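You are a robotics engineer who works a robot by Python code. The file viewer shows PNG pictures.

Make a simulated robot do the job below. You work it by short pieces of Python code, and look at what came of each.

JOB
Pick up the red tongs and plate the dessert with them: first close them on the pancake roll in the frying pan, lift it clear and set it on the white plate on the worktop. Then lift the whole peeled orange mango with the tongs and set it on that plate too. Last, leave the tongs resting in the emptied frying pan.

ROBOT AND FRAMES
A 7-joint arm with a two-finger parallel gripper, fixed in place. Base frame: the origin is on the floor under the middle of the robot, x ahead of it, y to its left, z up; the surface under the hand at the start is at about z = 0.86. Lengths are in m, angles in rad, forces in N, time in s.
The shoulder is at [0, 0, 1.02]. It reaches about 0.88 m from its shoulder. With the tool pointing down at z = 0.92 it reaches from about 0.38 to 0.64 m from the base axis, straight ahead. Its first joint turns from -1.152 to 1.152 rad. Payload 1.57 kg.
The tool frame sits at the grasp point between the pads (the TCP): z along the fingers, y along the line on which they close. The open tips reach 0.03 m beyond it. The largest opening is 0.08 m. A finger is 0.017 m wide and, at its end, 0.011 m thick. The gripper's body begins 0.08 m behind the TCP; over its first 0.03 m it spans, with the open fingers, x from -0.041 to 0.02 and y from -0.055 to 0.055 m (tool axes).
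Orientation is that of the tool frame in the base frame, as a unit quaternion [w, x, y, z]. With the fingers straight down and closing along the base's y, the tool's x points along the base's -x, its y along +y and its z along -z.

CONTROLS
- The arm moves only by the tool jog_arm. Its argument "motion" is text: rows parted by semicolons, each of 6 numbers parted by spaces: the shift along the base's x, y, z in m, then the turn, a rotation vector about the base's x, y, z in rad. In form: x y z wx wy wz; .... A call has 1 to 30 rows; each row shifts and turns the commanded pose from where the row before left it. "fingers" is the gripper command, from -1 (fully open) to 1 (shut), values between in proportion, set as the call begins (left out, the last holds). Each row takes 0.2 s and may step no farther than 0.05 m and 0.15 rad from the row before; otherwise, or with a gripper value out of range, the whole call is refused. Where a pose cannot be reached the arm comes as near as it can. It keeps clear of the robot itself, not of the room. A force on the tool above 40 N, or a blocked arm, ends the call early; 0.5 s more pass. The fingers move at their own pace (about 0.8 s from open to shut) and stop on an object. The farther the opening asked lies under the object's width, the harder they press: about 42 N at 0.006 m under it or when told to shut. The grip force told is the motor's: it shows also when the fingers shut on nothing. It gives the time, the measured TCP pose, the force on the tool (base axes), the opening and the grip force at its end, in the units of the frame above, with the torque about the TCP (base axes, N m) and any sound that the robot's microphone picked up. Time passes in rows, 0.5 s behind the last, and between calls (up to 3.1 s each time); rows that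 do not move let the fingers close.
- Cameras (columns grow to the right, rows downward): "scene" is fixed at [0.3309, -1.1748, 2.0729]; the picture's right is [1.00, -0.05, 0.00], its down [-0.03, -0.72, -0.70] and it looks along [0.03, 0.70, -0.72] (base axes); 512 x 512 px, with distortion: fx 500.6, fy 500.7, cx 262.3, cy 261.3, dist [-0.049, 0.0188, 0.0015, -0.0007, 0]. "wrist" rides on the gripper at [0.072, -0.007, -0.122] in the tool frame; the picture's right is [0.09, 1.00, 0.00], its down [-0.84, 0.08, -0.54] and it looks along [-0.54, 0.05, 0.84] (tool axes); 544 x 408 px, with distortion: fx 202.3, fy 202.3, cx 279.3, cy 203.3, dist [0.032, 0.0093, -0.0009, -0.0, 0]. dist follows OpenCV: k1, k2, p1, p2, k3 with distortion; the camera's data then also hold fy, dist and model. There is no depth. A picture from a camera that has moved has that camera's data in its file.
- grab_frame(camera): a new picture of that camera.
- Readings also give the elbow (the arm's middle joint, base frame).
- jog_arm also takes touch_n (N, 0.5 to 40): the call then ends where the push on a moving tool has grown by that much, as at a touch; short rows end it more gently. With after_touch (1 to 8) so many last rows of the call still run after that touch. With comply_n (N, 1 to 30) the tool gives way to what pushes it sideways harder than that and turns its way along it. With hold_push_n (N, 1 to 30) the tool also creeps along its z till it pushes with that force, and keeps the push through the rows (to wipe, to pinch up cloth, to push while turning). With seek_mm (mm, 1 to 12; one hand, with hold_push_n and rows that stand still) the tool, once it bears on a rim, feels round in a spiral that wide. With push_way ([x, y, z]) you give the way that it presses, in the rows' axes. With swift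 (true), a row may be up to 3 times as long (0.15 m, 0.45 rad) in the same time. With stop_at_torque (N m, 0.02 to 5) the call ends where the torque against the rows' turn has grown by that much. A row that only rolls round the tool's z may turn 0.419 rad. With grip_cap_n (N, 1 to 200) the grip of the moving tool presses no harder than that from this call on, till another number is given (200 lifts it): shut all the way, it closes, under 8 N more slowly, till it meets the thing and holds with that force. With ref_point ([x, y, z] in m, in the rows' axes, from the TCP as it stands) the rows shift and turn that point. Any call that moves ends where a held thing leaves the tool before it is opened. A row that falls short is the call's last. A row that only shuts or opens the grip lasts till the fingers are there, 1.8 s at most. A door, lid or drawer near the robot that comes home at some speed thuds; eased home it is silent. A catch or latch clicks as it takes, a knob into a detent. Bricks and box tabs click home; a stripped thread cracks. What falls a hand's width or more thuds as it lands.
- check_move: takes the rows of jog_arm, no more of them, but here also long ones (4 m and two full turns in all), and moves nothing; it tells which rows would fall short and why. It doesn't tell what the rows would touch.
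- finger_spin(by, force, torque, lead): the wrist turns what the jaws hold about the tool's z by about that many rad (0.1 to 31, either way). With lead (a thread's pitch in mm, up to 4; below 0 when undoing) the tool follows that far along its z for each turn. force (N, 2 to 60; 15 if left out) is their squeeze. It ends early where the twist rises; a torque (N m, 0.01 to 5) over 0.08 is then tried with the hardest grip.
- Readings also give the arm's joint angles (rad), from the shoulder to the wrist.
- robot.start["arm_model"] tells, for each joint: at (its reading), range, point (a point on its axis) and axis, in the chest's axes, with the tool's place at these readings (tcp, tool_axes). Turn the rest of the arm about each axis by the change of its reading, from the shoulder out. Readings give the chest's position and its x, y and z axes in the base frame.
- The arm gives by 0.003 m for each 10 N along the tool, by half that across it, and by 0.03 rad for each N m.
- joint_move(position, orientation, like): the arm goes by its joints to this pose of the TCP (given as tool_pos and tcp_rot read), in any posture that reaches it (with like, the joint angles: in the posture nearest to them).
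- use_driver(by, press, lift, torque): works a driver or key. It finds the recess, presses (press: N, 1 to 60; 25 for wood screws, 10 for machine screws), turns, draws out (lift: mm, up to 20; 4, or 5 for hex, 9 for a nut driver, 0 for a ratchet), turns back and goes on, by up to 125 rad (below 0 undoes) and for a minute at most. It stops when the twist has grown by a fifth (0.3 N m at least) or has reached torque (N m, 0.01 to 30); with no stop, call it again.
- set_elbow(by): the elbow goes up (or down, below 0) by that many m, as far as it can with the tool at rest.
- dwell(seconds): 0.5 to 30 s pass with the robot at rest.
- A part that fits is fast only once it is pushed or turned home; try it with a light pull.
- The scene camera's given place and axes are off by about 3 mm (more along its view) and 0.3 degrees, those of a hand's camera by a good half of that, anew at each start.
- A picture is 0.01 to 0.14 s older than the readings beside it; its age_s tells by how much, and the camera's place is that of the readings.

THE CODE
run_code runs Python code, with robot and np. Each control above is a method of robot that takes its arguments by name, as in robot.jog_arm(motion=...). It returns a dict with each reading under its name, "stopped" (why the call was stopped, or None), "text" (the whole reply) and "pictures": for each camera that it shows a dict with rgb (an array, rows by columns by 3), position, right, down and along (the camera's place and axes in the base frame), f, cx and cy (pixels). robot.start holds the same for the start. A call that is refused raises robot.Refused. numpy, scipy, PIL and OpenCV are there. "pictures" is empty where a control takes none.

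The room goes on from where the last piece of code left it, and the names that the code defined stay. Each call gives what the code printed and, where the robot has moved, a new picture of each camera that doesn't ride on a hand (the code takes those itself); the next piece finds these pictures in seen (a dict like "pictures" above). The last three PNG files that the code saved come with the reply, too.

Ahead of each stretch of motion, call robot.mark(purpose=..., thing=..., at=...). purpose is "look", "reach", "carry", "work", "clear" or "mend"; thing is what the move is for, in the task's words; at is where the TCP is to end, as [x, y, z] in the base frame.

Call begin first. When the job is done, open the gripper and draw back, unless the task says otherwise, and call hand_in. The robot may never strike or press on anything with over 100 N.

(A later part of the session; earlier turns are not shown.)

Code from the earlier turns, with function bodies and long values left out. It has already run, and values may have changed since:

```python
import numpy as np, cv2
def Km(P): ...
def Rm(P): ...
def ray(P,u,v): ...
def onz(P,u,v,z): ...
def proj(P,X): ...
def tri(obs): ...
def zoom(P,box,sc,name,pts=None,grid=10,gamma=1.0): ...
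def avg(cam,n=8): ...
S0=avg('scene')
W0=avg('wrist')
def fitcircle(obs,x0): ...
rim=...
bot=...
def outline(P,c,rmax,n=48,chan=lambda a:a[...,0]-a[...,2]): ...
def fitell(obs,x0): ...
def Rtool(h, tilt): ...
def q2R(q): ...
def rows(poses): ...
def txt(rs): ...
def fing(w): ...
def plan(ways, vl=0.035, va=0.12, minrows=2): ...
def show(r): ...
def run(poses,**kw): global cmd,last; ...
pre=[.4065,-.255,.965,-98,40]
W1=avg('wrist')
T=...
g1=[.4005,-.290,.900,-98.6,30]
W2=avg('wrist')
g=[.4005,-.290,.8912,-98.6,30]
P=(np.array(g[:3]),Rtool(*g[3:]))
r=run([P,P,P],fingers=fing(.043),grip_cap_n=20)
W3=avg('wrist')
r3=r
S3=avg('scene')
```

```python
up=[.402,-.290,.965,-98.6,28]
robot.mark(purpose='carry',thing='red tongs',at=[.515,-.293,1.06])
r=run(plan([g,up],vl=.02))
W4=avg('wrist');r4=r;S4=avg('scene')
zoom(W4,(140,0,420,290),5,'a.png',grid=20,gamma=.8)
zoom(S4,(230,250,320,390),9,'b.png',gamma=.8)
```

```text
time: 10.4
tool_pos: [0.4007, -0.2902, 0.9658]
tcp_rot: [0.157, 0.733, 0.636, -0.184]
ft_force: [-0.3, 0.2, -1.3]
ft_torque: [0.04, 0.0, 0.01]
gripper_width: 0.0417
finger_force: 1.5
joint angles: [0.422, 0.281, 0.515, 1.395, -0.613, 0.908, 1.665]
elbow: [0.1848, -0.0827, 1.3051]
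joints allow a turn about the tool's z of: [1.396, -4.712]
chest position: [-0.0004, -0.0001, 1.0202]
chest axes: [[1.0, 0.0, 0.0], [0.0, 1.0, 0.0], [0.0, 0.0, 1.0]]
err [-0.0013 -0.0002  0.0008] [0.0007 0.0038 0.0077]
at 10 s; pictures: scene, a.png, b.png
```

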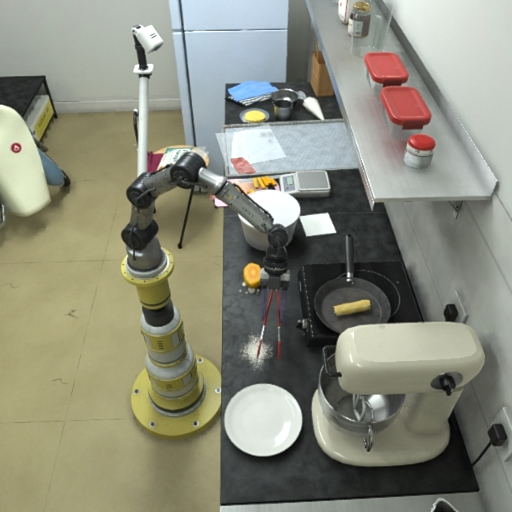

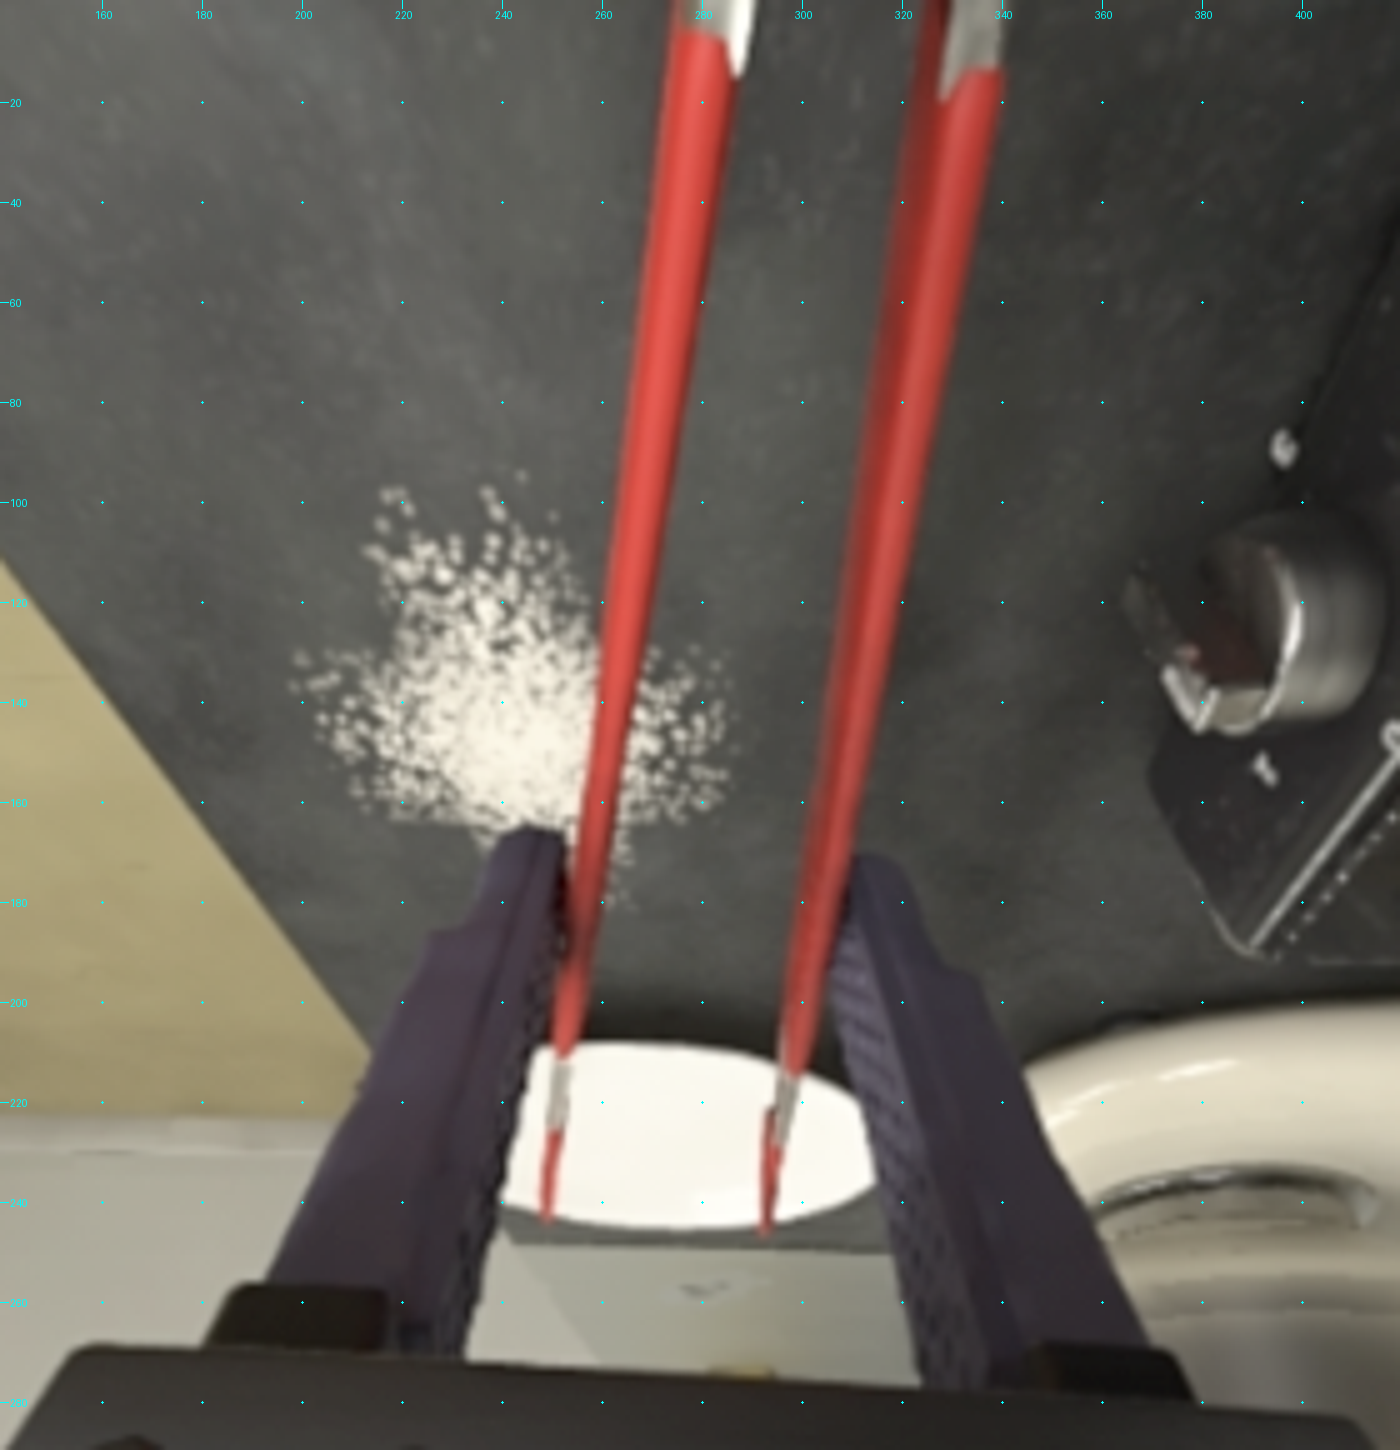

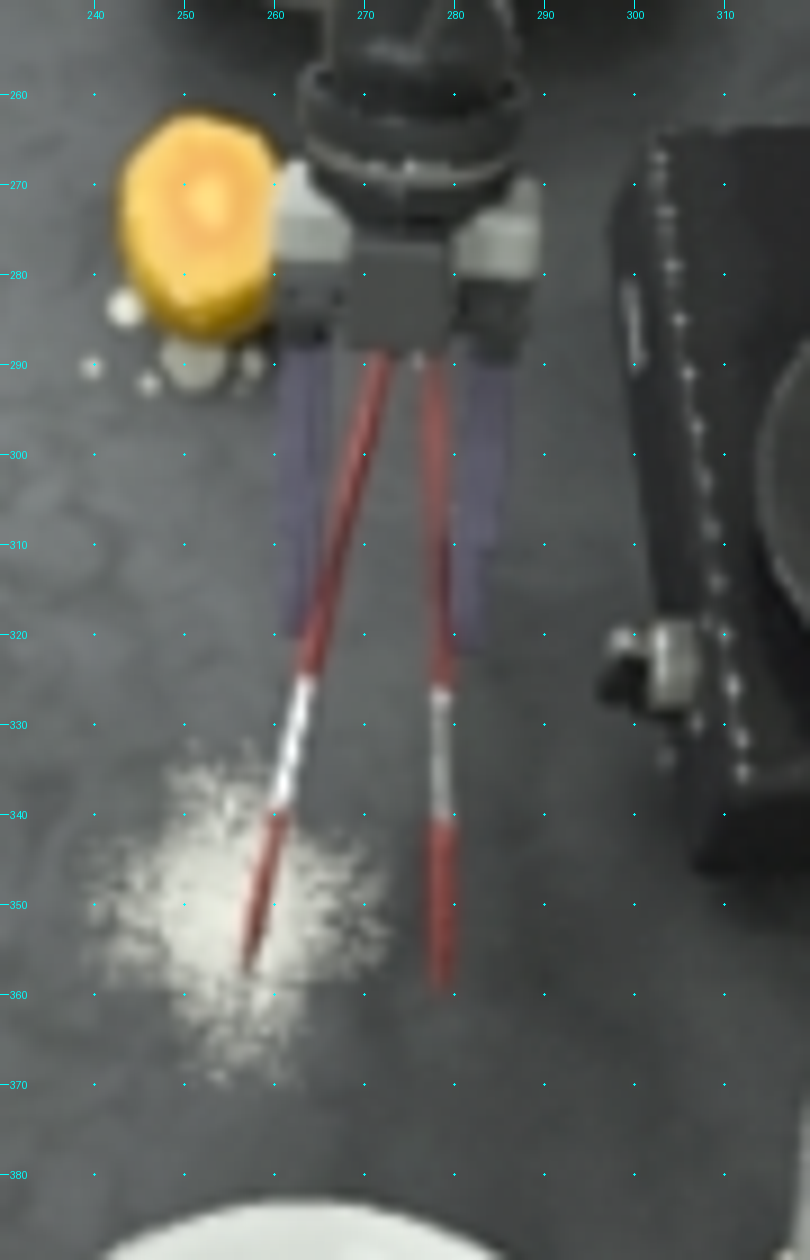

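```python
def pose(r): return np.array(r['tool_pos']),q2R(r['tcp_rot'])
p3,R3=pose(r3)
tipT=R3.T@(np.array([.3793,-.439,.8735])-p3); headT=R3.T@(np.array([.3834,-.4113,.8735])-p3); hingeT=R3.T@(np.array([.4163,-.178,.8725])-p3)
print(tipT,headT,hingeT)
pr=[.520,-.293,1.055,11,8]
robot.mark(purpose='reach',thing='pancake roll',at=[.525,-.292,1.014])
r=run(plan([up,[.43,-.288,1.048,-62,17],pr],vl=.025,va=.11))
W5=avg('wrist');r5=r;S5=avg('scene')
zoom(W5,(160,100,400,290),6,'a.png',grid=10,gamma=.8)
zoom(S5,(270,220,410,350),9,'b.png',gamma=.8)
```

```text
[-0.1229  0.0005  0.0904] [-0.0987  0.0006  0.0764] [ 0.1055 -0.0005 -0.0412]
time: 14.9
tool_pos: [0.5193, -0.2926, 1.0539]
tcp_rot: [0.067, -0.096, 0.993, 0.007]
ft_force: [0.0, 0.9, -1.9]
ft_torque: [0.0, 0.0, -0.02]
gripper_width: 0.0417
finger_force: 2.0
joint angles: [0.548, 0.744, 0.096, 0.777, 0.096, 1.428, -0.75]
elbow: [0.2439, -0.1497, 1.2571]
joints allow a turn about the tool's z of: [3.665, -2.094]
chest position: [-0.0004, -0.0001, 1.0202]
chest axes: [[1.0, 0.0, 0.0], [0.0, 1.0, 0.0], [0.0, 0.0, 1.0]]
err [-0.0007  0.0004 -0.0011] [0.0001 0.0049 0.0008]
at 15 s; pictures: scene, a.png, b.png
```

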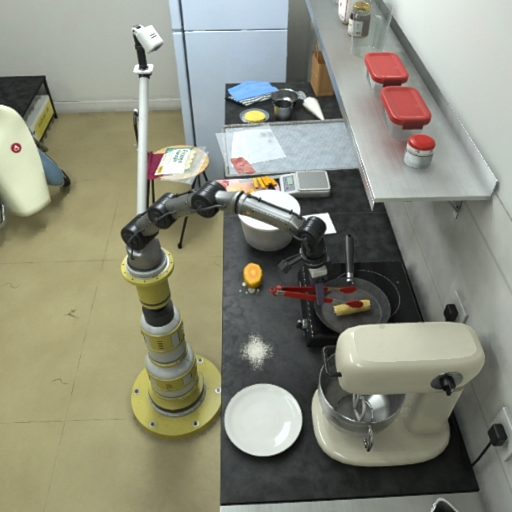

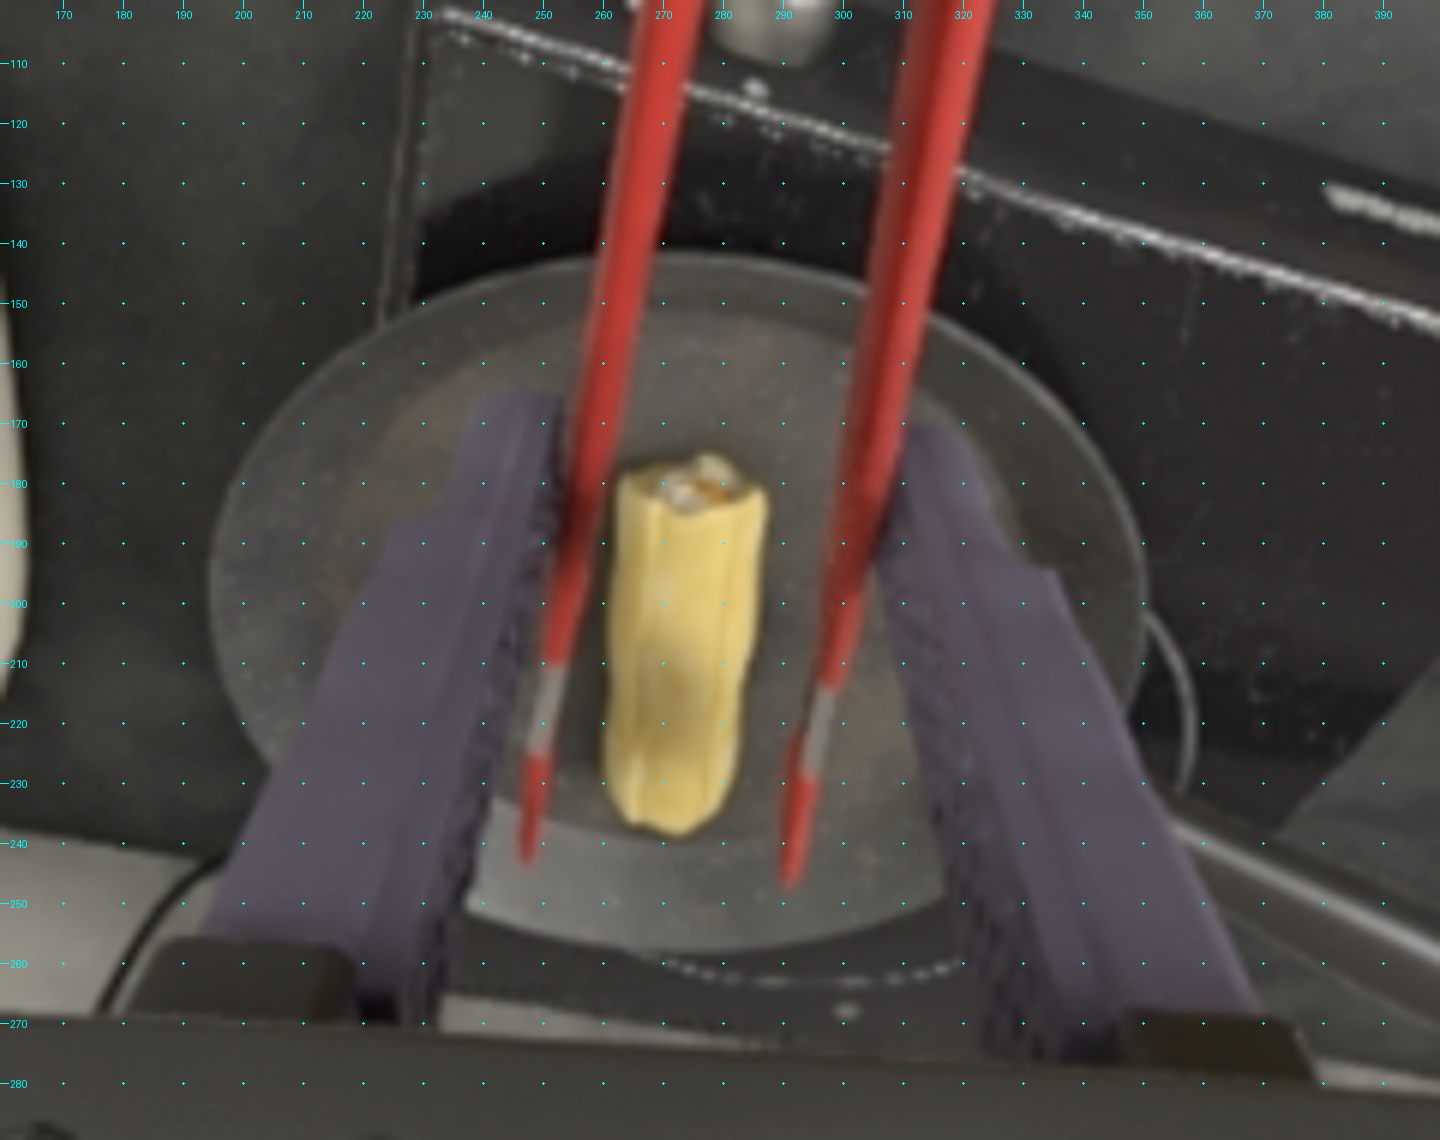

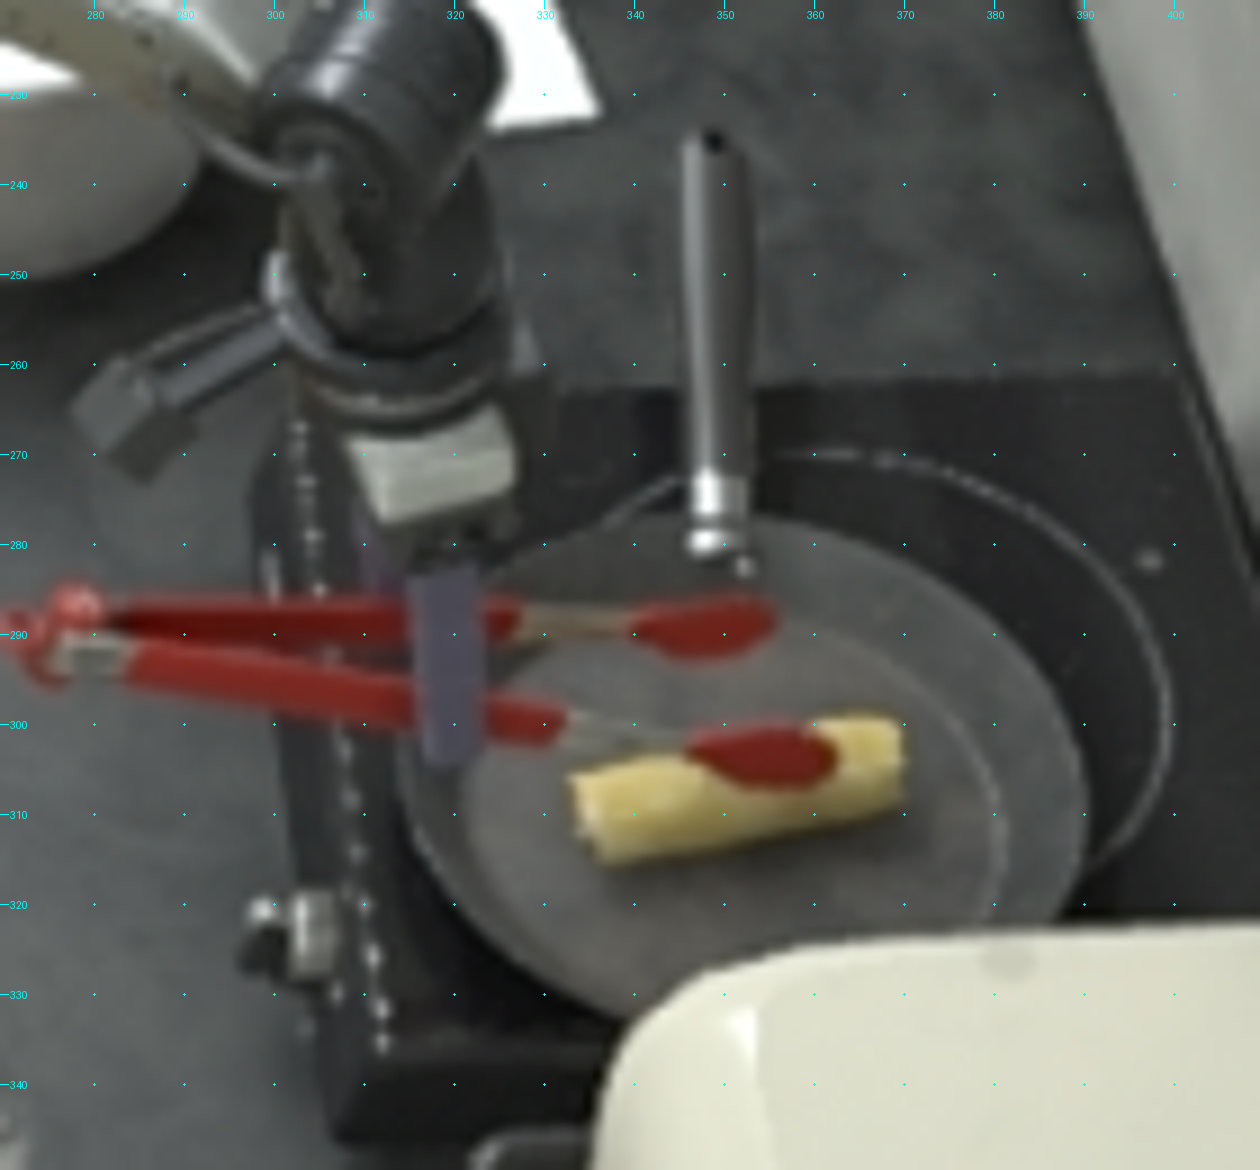

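```python
p5,R5=pose(r5)
rimW=[(W5,*p) for p in [(194.3,196),(205,166),(230,150),(275,141.3),(320,153.5),(340,171),(350.5,198),(347,218),(275,258),(250,254.5),(305,253.5),(199,219)]]+[(W1,*p) for p in [(418,212),(440,193),(480,177),(530,162.5),(450,226),(500,229.5)]]
print('rim',fitcircle(rimW+rim[9:],[.6,-.3,.96,.11]),fitcircle(rimW+rim,[.6,-.3,.96,.11]))
botW=[(W5,*p) for p in [(275,151.3),(295,154),(245,157),(225,170),(212.5,195),(245,233),(256,237),(285,238.5),(300,234),(310,229)]]+[(W1,*p) for p in [(446,195),(460,201),(480,203)]]
print('bot',fitcircle(botW+bot[7:],[.6,-.3,.92,.08]),fitcircle(botW+bot,[.6,-.3,.92,.08]))
print('near end',tri([(S0,334.5,310.5),(W0,265.7,254.5),(W5,274.7,180.5),(W1,520,186)]))
print('far end',tri([(S0,369,303.8),(W5,271,232)]))
for z in (.941,):
    for v,a,b in [(185,262.2,287.2),(200,261.2,286),(212,260.8,284),(225,260.3,282.7)]:
        A=onz(W5,a,v,z);B=onz(W5,b,v+2,z); print((A+B)/2,np.linalg.norm(A-B))
for nm,a,b in [('tipR',(362.5,304),(247.2,241)),('tipL',(355.8,288.5),(291.3,244.5)),('neckR',(346,302.5),(249,221)),('neckL',(339.5,289.5),(293.3,225))]:
    X,e=tri([(S5,*a),(W5,*b)]); print(nm,X,e,R5.T@(X-p5))
print(p5+R5@tipT,p5+R5@headT)
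ax=(tipT-hingeT)/np.linalg.norm(tipT-hingeT); nrm=np.cross(ax,[0,1,0])
def headpts(p,R,gap,a=.027,b=.0135,dy=0):
    out=[]
    for s in(-1,1):
        for t in np.linspace(0,2*np.pi,16,endpoint=False):
            q=headT+a*np.cos(t)*ax+b*np.sin(t)*nrm; d=(q-hingeT)@ax
            q=q.copy(); q[1]=dy+s*(.011+(gap-.011)*d/.264)/2; out.append(p+R@q)
    return np.array(out)
H=headpts(p5,R5,.0585,dy=-.002)
zoom(S5,(330,278,375,318),24,'a.png',pts=proj(S5,H)); zoom(W5,(235,205,305,255),14,'b.png',pts=proj(W5,H))
```

```text
rim (array([ 0.6317, -0.2715,  0.9526,  0.1106]), np.float64(0.0022336889197429183)) (array([ 0.6313, -0.272 ,  0.9526,  0.1104]), np.float64(0.0025131285025730282))
bot (array([ 0.6326, -0.2721,  0.9284,  0.0875]), np.float64(0.003452166201511092)) (array([ 0.6325, -0.2722,  0.9284,  0.0873]), np.float64(0.0035310758662106118))
near end (array([ 0.5826, -0.2817,  0.9398]), [0.0017, 0.0008, 0.0008, 0.0018])
far end (array([ 0.6871, -0.2603,  0.9375]), [0.001, 0.001])
[ 0.5914 -0.2796  0.941 ] 0.0343134940788559
[ 0.6177 -0.274   0.941 ] 0.03620831382762001
[ 0.6414 -0.2694  0.941 ] 0.03570209879488878
[ 0.67   -0.2633  0.941 ] 0.03659785926879497
tipR [ 0.6531 -0.3011  0.9906] [0.0025, 0.0025] [-0.12   -0.0341  0.0801]
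tipL [ 0.6447 -0.2415  0.9891] [0.0028, 0.0028] [-0.1229  0.0261  0.0821]
neckR [ 0.6036 -0.3057  1.0029] [0.0006, 0.0006] [-0.0726 -0.029   0.0613]
neckL [ 0.5935 -0.2561  1.0031] [0.002, 0.002] [-0.0723  0.0215  0.0611]
[ 0.6507 -0.2663  0.9808] [ 0.6252 -0.2712  0.9915]
at 15 s; pictures: a.png, b.png
```

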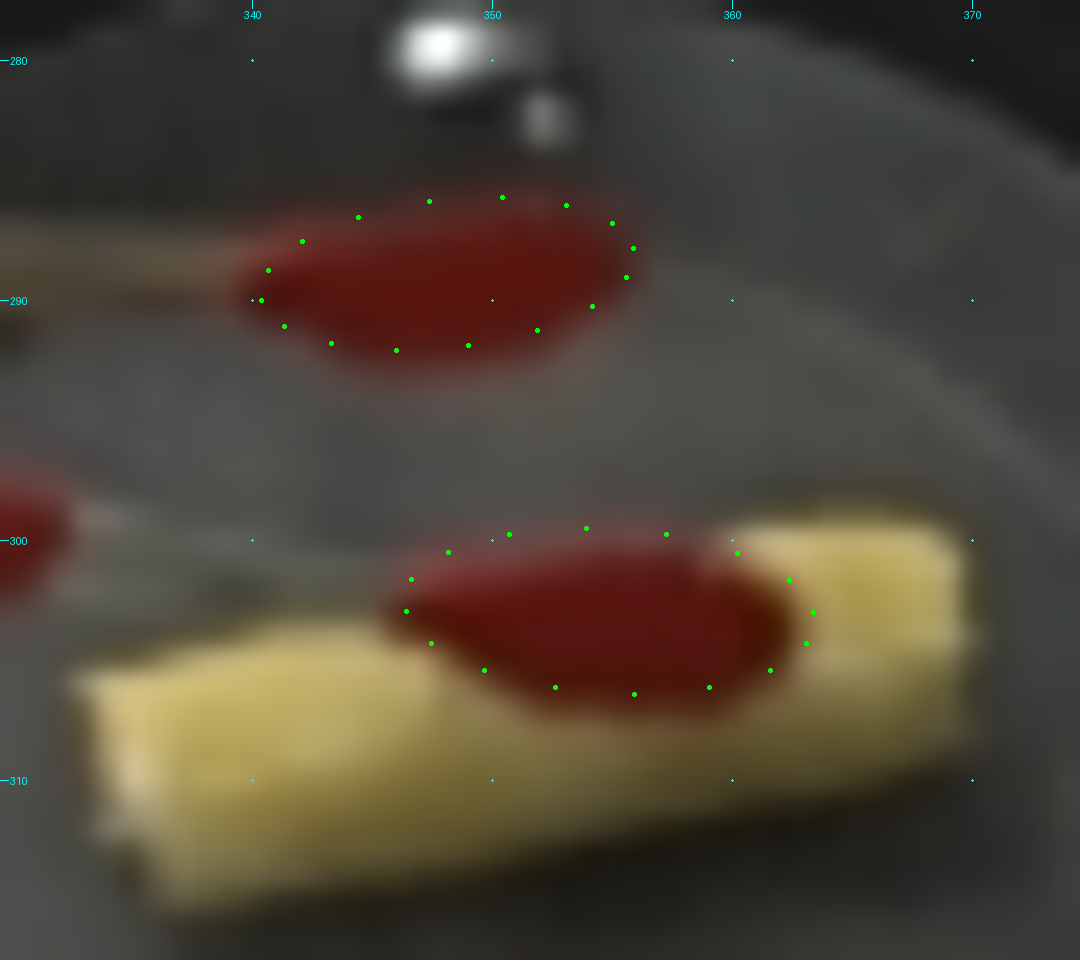

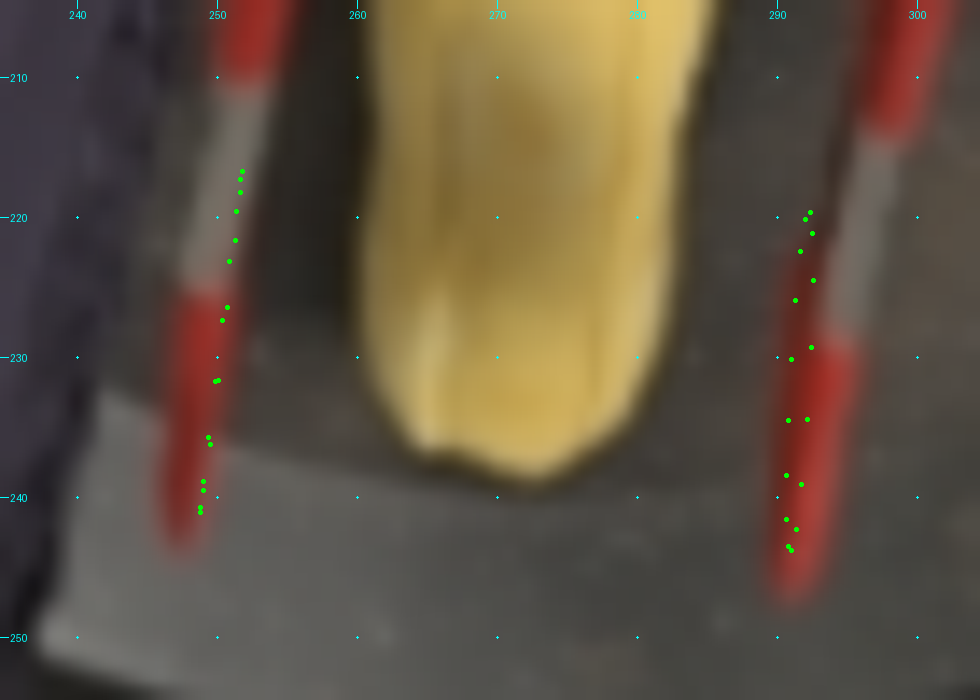

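```python
x=robot.grab_frame(camera='wrist'); print(x.keys()); print(x['text'])
def tcp_for(X,h,t,T): return list(np.array(X)-Rtool(h,t)@T)+[h,t]
hT=headT.copy(); hT[1]=-.0025
gr=tcp_for([.639,-.270,.948],11.7,6,hT); print(gr)
robot.mark(purpose='reach',thing='pancake roll',at=[float(v) for v in gr[:3]])
r=run(plan([pr,gr],vl=.012))
W6=avg('wrist');r6=r;S6=avg('scene')
H=headpts(*pose(r6),.0585,dy=-.003)
zoom(W6,(200,150,350,280),9,'a.png',grid=10,gamma=.8)
zoom(S6,(290,270,400,340),12,'b.png',gamma=.8,pts=proj(S6,H))
```

```text
dict_keys(['stopped', 'text', 'taken', 'pictures'])
taken
[np.float64(0.5345502527184974), np.float64(-0.28907745770344695), np.float64(1.0136254592353382), 11.7, 6]
time: 16.4
tool_pos: [0.5327, -0.288, 1.0131]
tcp_rot: [0.055, -0.103, 0.993, 0.008]
ft_force: [0.1, 0.1, -0.8]
ft_torque: [0.01, 0.02, 0.03]
gripper_width: 0.0417
finger_force: 1.8
joint angles: [0.522, 0.792, 0.122, 0.775, 0.077, 1.37, -0.744]
elbow: [0.2568, -0.1458, 1.2395]
joints allow a turn about the tool's z of: [3.665, -2.269]
chest position: [-0.0004, -0.0001, 1.0202]
chest axes: [[1.0, 0.0, 0.0], [0.0, 1.0, 0.0], [0.0, 0.0, 1.0]]
err [-0.0019  0.0011 -0.0005] [ 0.0058 -0.0054  0.0027]
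at 16 s; pictures: scene, a.png, b.png
```

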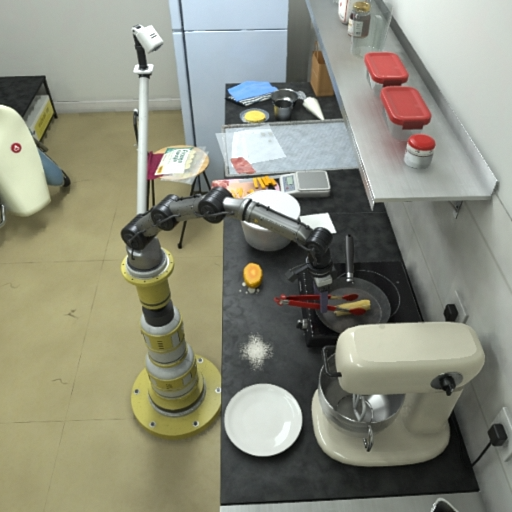

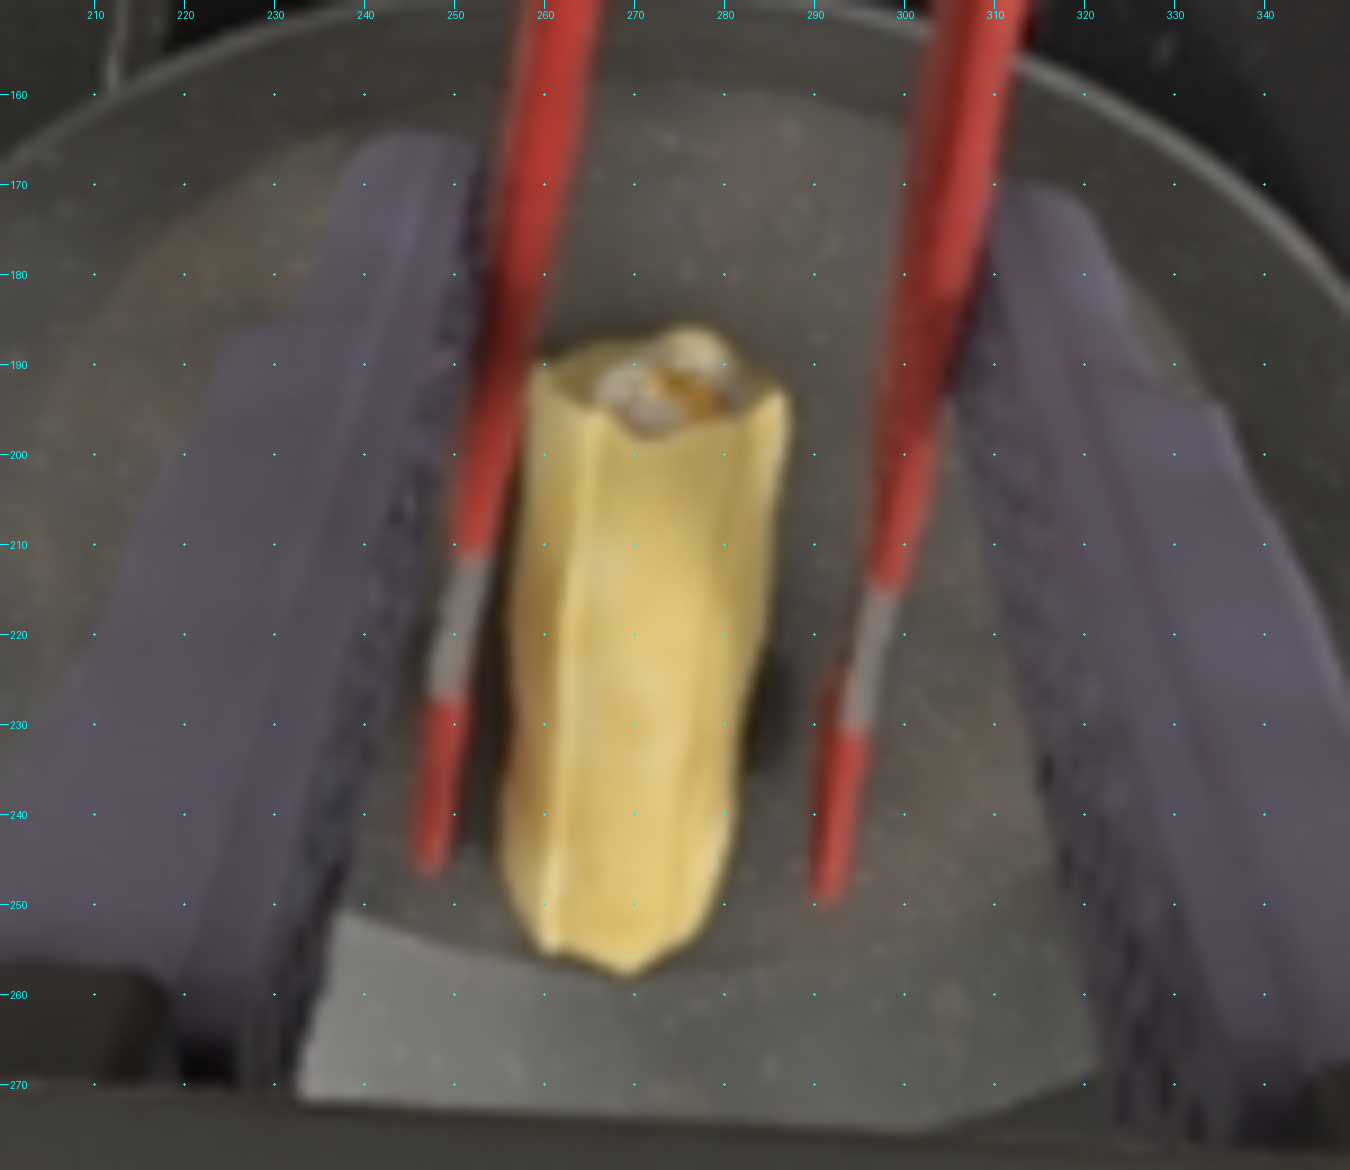

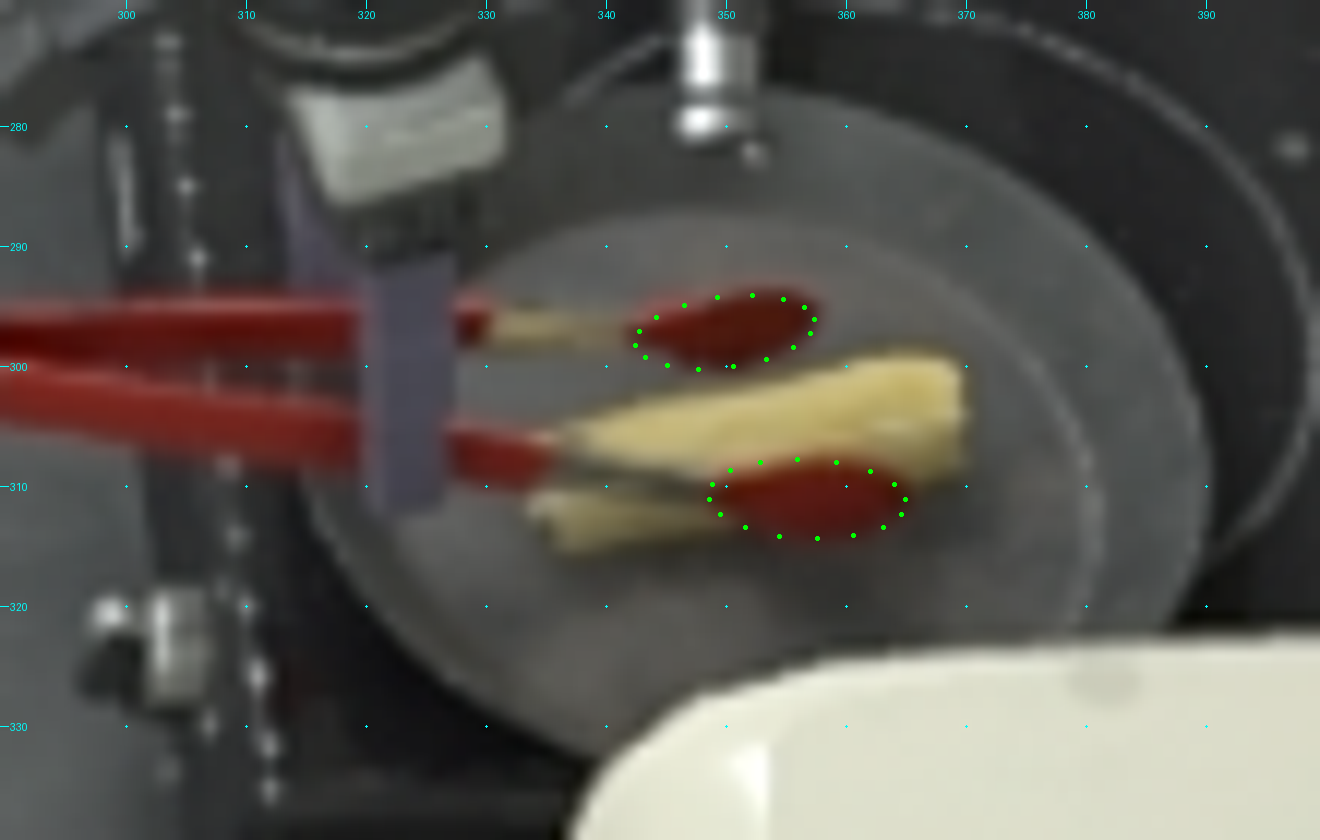

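```python
gr2=list(gr); gr2[0]+=.0004; gr2[1]-=.002; gr2[2]+=.001
P=(np.array(gr2[:3]),Rtool(*gr2[3:]))
robot.mark(purpose='work',thing='close the tongs on the pancake roll',at=[float(v) for v in gr2[:3]])
r=run([P,P],fingers=fing(.037),grip_cap_n=12)
Wa=avg('wrist')
r=run([P,P,P],fingers=fing(.029),grip_cap_n=12)
W7=avg('wrist');r7=r;S7=avg('scene')
zoom(Wa,(220,170,320,270),9,'c.png',grid=10,gamma=.8)
zoom(W7,(220,170,320,270),9,'a.png',grid=10,gamma=.8)
zoom(S7,(290,270,400,340),12,'b.png',gamma=.8)
```

```text
time: 17.1
tool_pos: [0.5341, -0.2901, 1.0147]
tcp_rot: [0.052, -0.104, 0.993, 0.005]
ft_force: [0.1, -0.5, -1.2]
ft_torque: [0.01, 0.02, -0.01]
gripper_width: 0.0379
finger_force: 2.3
joint angles: [0.522, 0.812, 0.11, 0.752, 0.068, 1.391, -0.74]
elbow: [0.2598, -0.149, 1.2381]
joints allow a turn about the tool's z of: [3.665, -2.269]
chest position: [-0.0004, -0.0001, 1.0202]
chest axes: [[1.0, 0.0, 0.0], [0.0, 1.0, 0.0], [0.0, 0.0, 1.0]]
err [-0.0009  0.001   0.0001] [-0.0009 -0.      0.0045]
time: 18.5
tool_pos: [0.5332, -0.2909, 1.0136]
tcp_rot: [0.051, -0.105, 0.993, 0.005]
ft_force: [0.1, 0.2, -1.4]
mean force: [0.05, 0.09, -0.96]
ft_torque: [-0.01, -0.03, 0.01]
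gripper_width: 0.029
finger_force: 6.3
joint angles: [0.522, 0.812, 0.11, 0.752, 0.068, 1.391, -0.74]
elbow: [0.2598, -0.149, 1.2381]
joints allow a turn about the tool's z of: [3.665, -2.269]
chest position: [-0.0004, -0.0001, 1.0202]
chest axes: [[1.0, 0.0, 0.0], [0.0, 1.0, 0.0], [0.0, 0.0, 1.0]]
err [-0.0018  0.0002 -0.001 ] [-0.0012  0.002   0.0065]
at 19 s; pictures: scene, c.png, a.png, b.png
```

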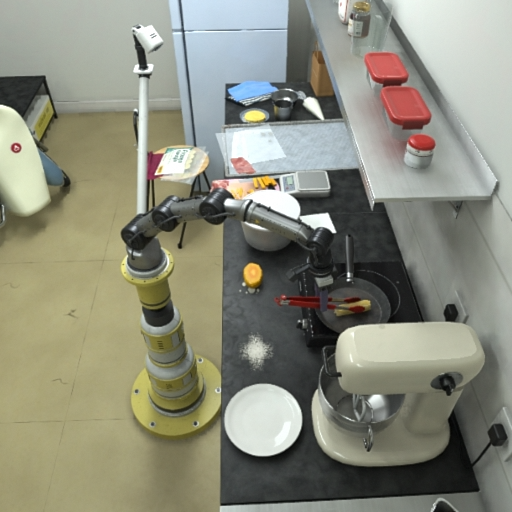

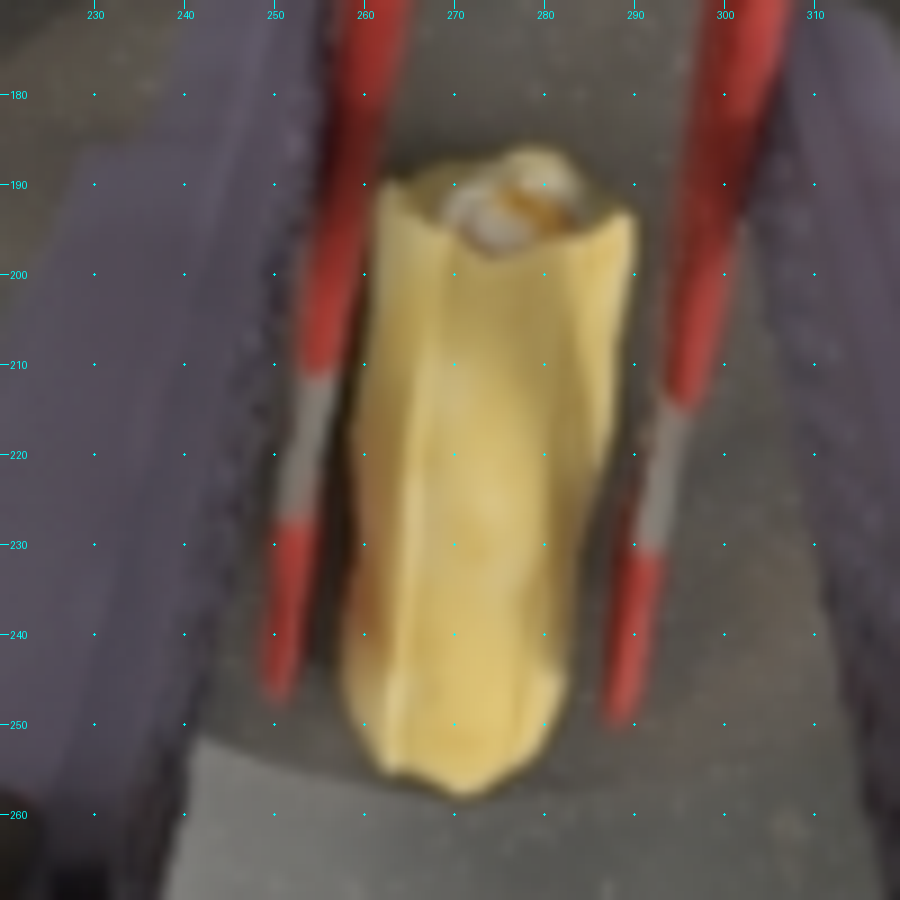

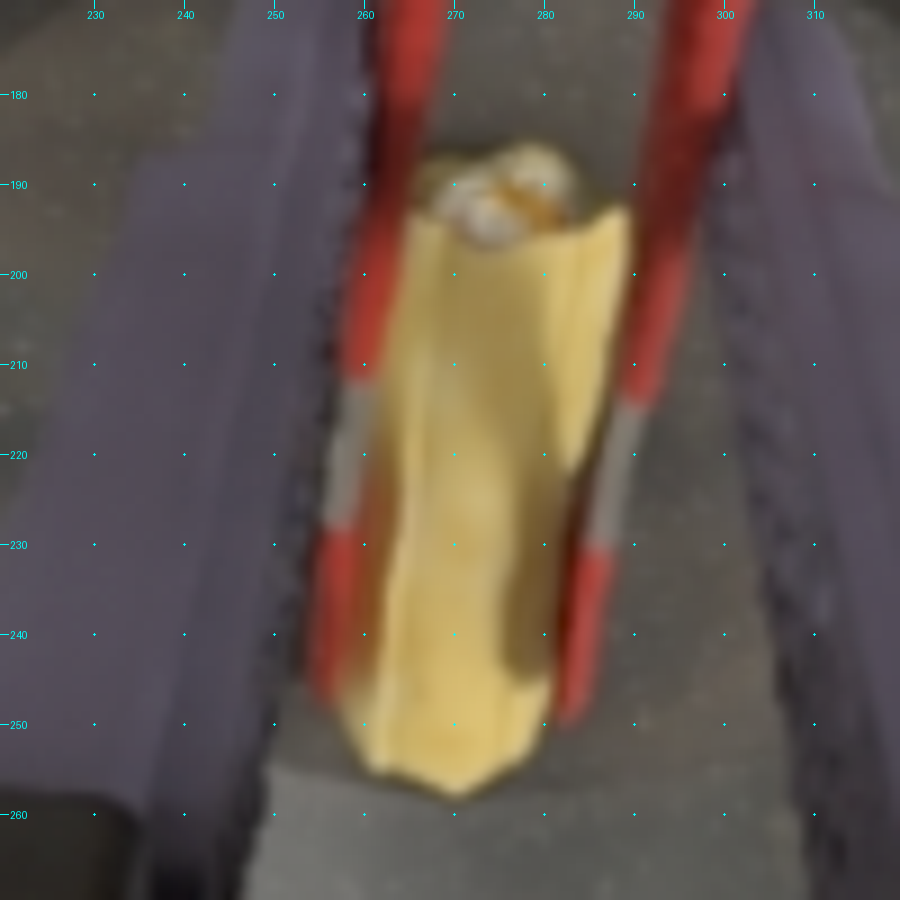

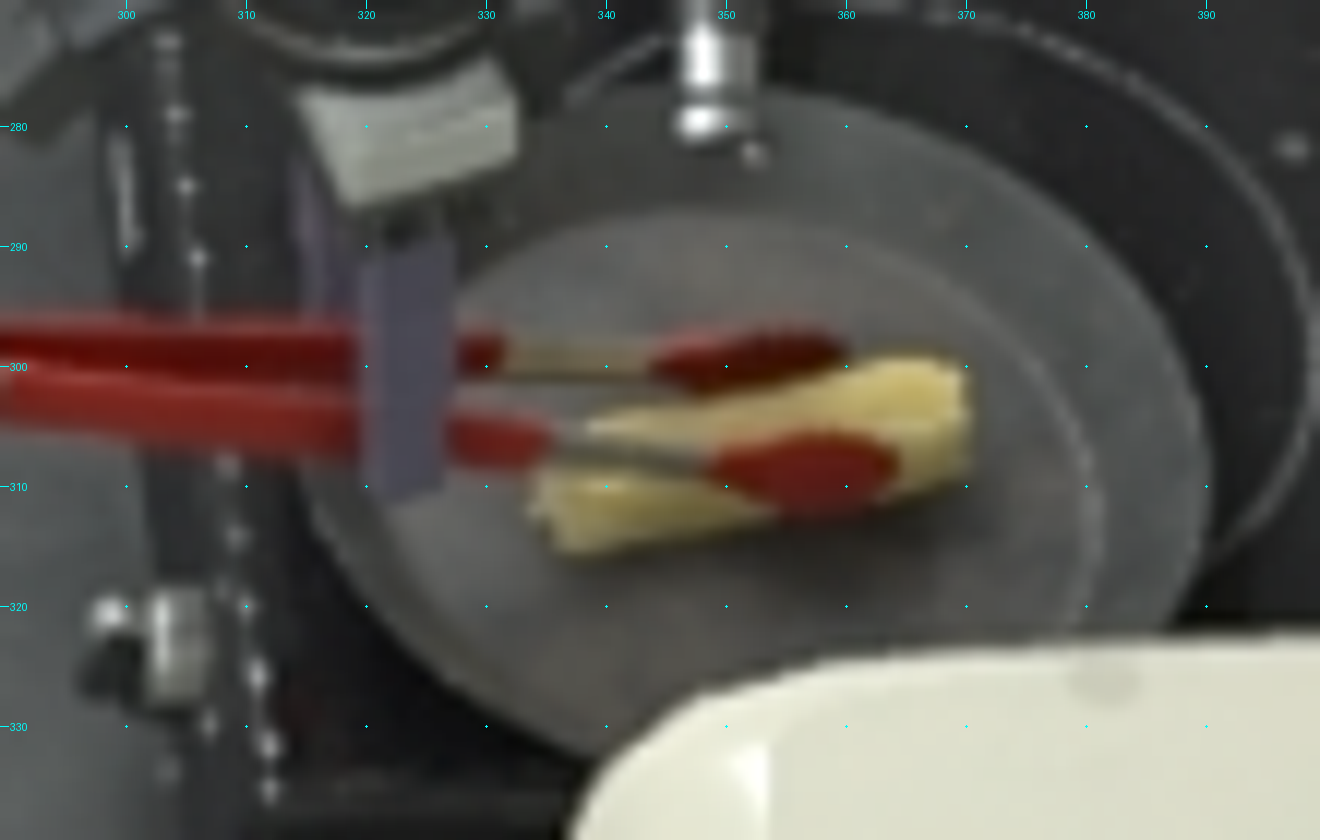

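```python
r=run([P,P],fingers=fing(.025),grip_cap_n=11)
l1=[.524,-.293,1.058,11.7,7]
robot.mark(purpose='carry',thing='pancake roll',at=[.365,-.465,.955])
r=run(plan([gr2,l1],vl=.012))
W8=avg('wrist');r8=r;S8=avg('scene')
zoom(W8,(220,170,320,270),9,'a.png',grid=10,gamma=.8)
zoom(S8,(270,260,400,340),11,'b.png',gamma=.8)
zoom(W4,(220,190,340,260),11,'c.png',gamma=3)
```

```text
time: 19.1
tool_pos: [0.5343, -0.2891, 1.0156]
tcp_rot: [0.051, -0.105, 0.993, 0.005]
ft_force: [-0.8, 0.4, -1.2]
mean force: [0.11, 0.06, -0.99]
ft_torque: [0.03, 0.02, 0.0]
gripper_width: 0.0282
finger_force: 8.4
joint angles: [0.522, 0.813, 0.108, 0.75, 0.068, 1.395, -0.74]
elbow: [0.2598, -0.149, 1.2381]
joints allow a turn about the tool's z of: [3.665, -2.269]
chest position: [-0.0004, -0.0001, 1.0202]
chest axes: [[1.0, 0.0, 0.0], [0.0, 1.0, 0.0], [0.0, 0.0, 1.0]]
err [-0.0007  0.002   0.001 ] [-0.0012  0.002   0.0065]
time: 21.1
tool_pos: [0.5239, -0.2904, 1.0571]
tcp_rot: [0.059, -0.103, 0.993, 0.004]
ft_force: [-0.1, -0.9, -0.1]
ft_torque: [-0.02, -0.02, -0.02]
gripper_width: 0.0374
finger_force: 0.0
joint angles: [0.538, 0.78, 0.072, 0.73, 0.08, 1.47, -0.75]
elbow: [0.2499, -0.1479, 1.2496]
joints allow a turn about the tool's z of: [3.665, -2.269]
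chest position: [-0.0004, -0.0001, 1.0202]
chest axes: [[1.0, 0.0, 0.0], [0.0, 1.0, 0.0], [0.0, 0.0, 1.0]]
stopped in row 6: the held thing left the tool; the commanded pose is now the measured one
err [-0.0001  0.0026 -0.0009] [-0.0049  0.003   0.0023]
at 22 s; pictures: scene, a.png, b.png, c.png
```

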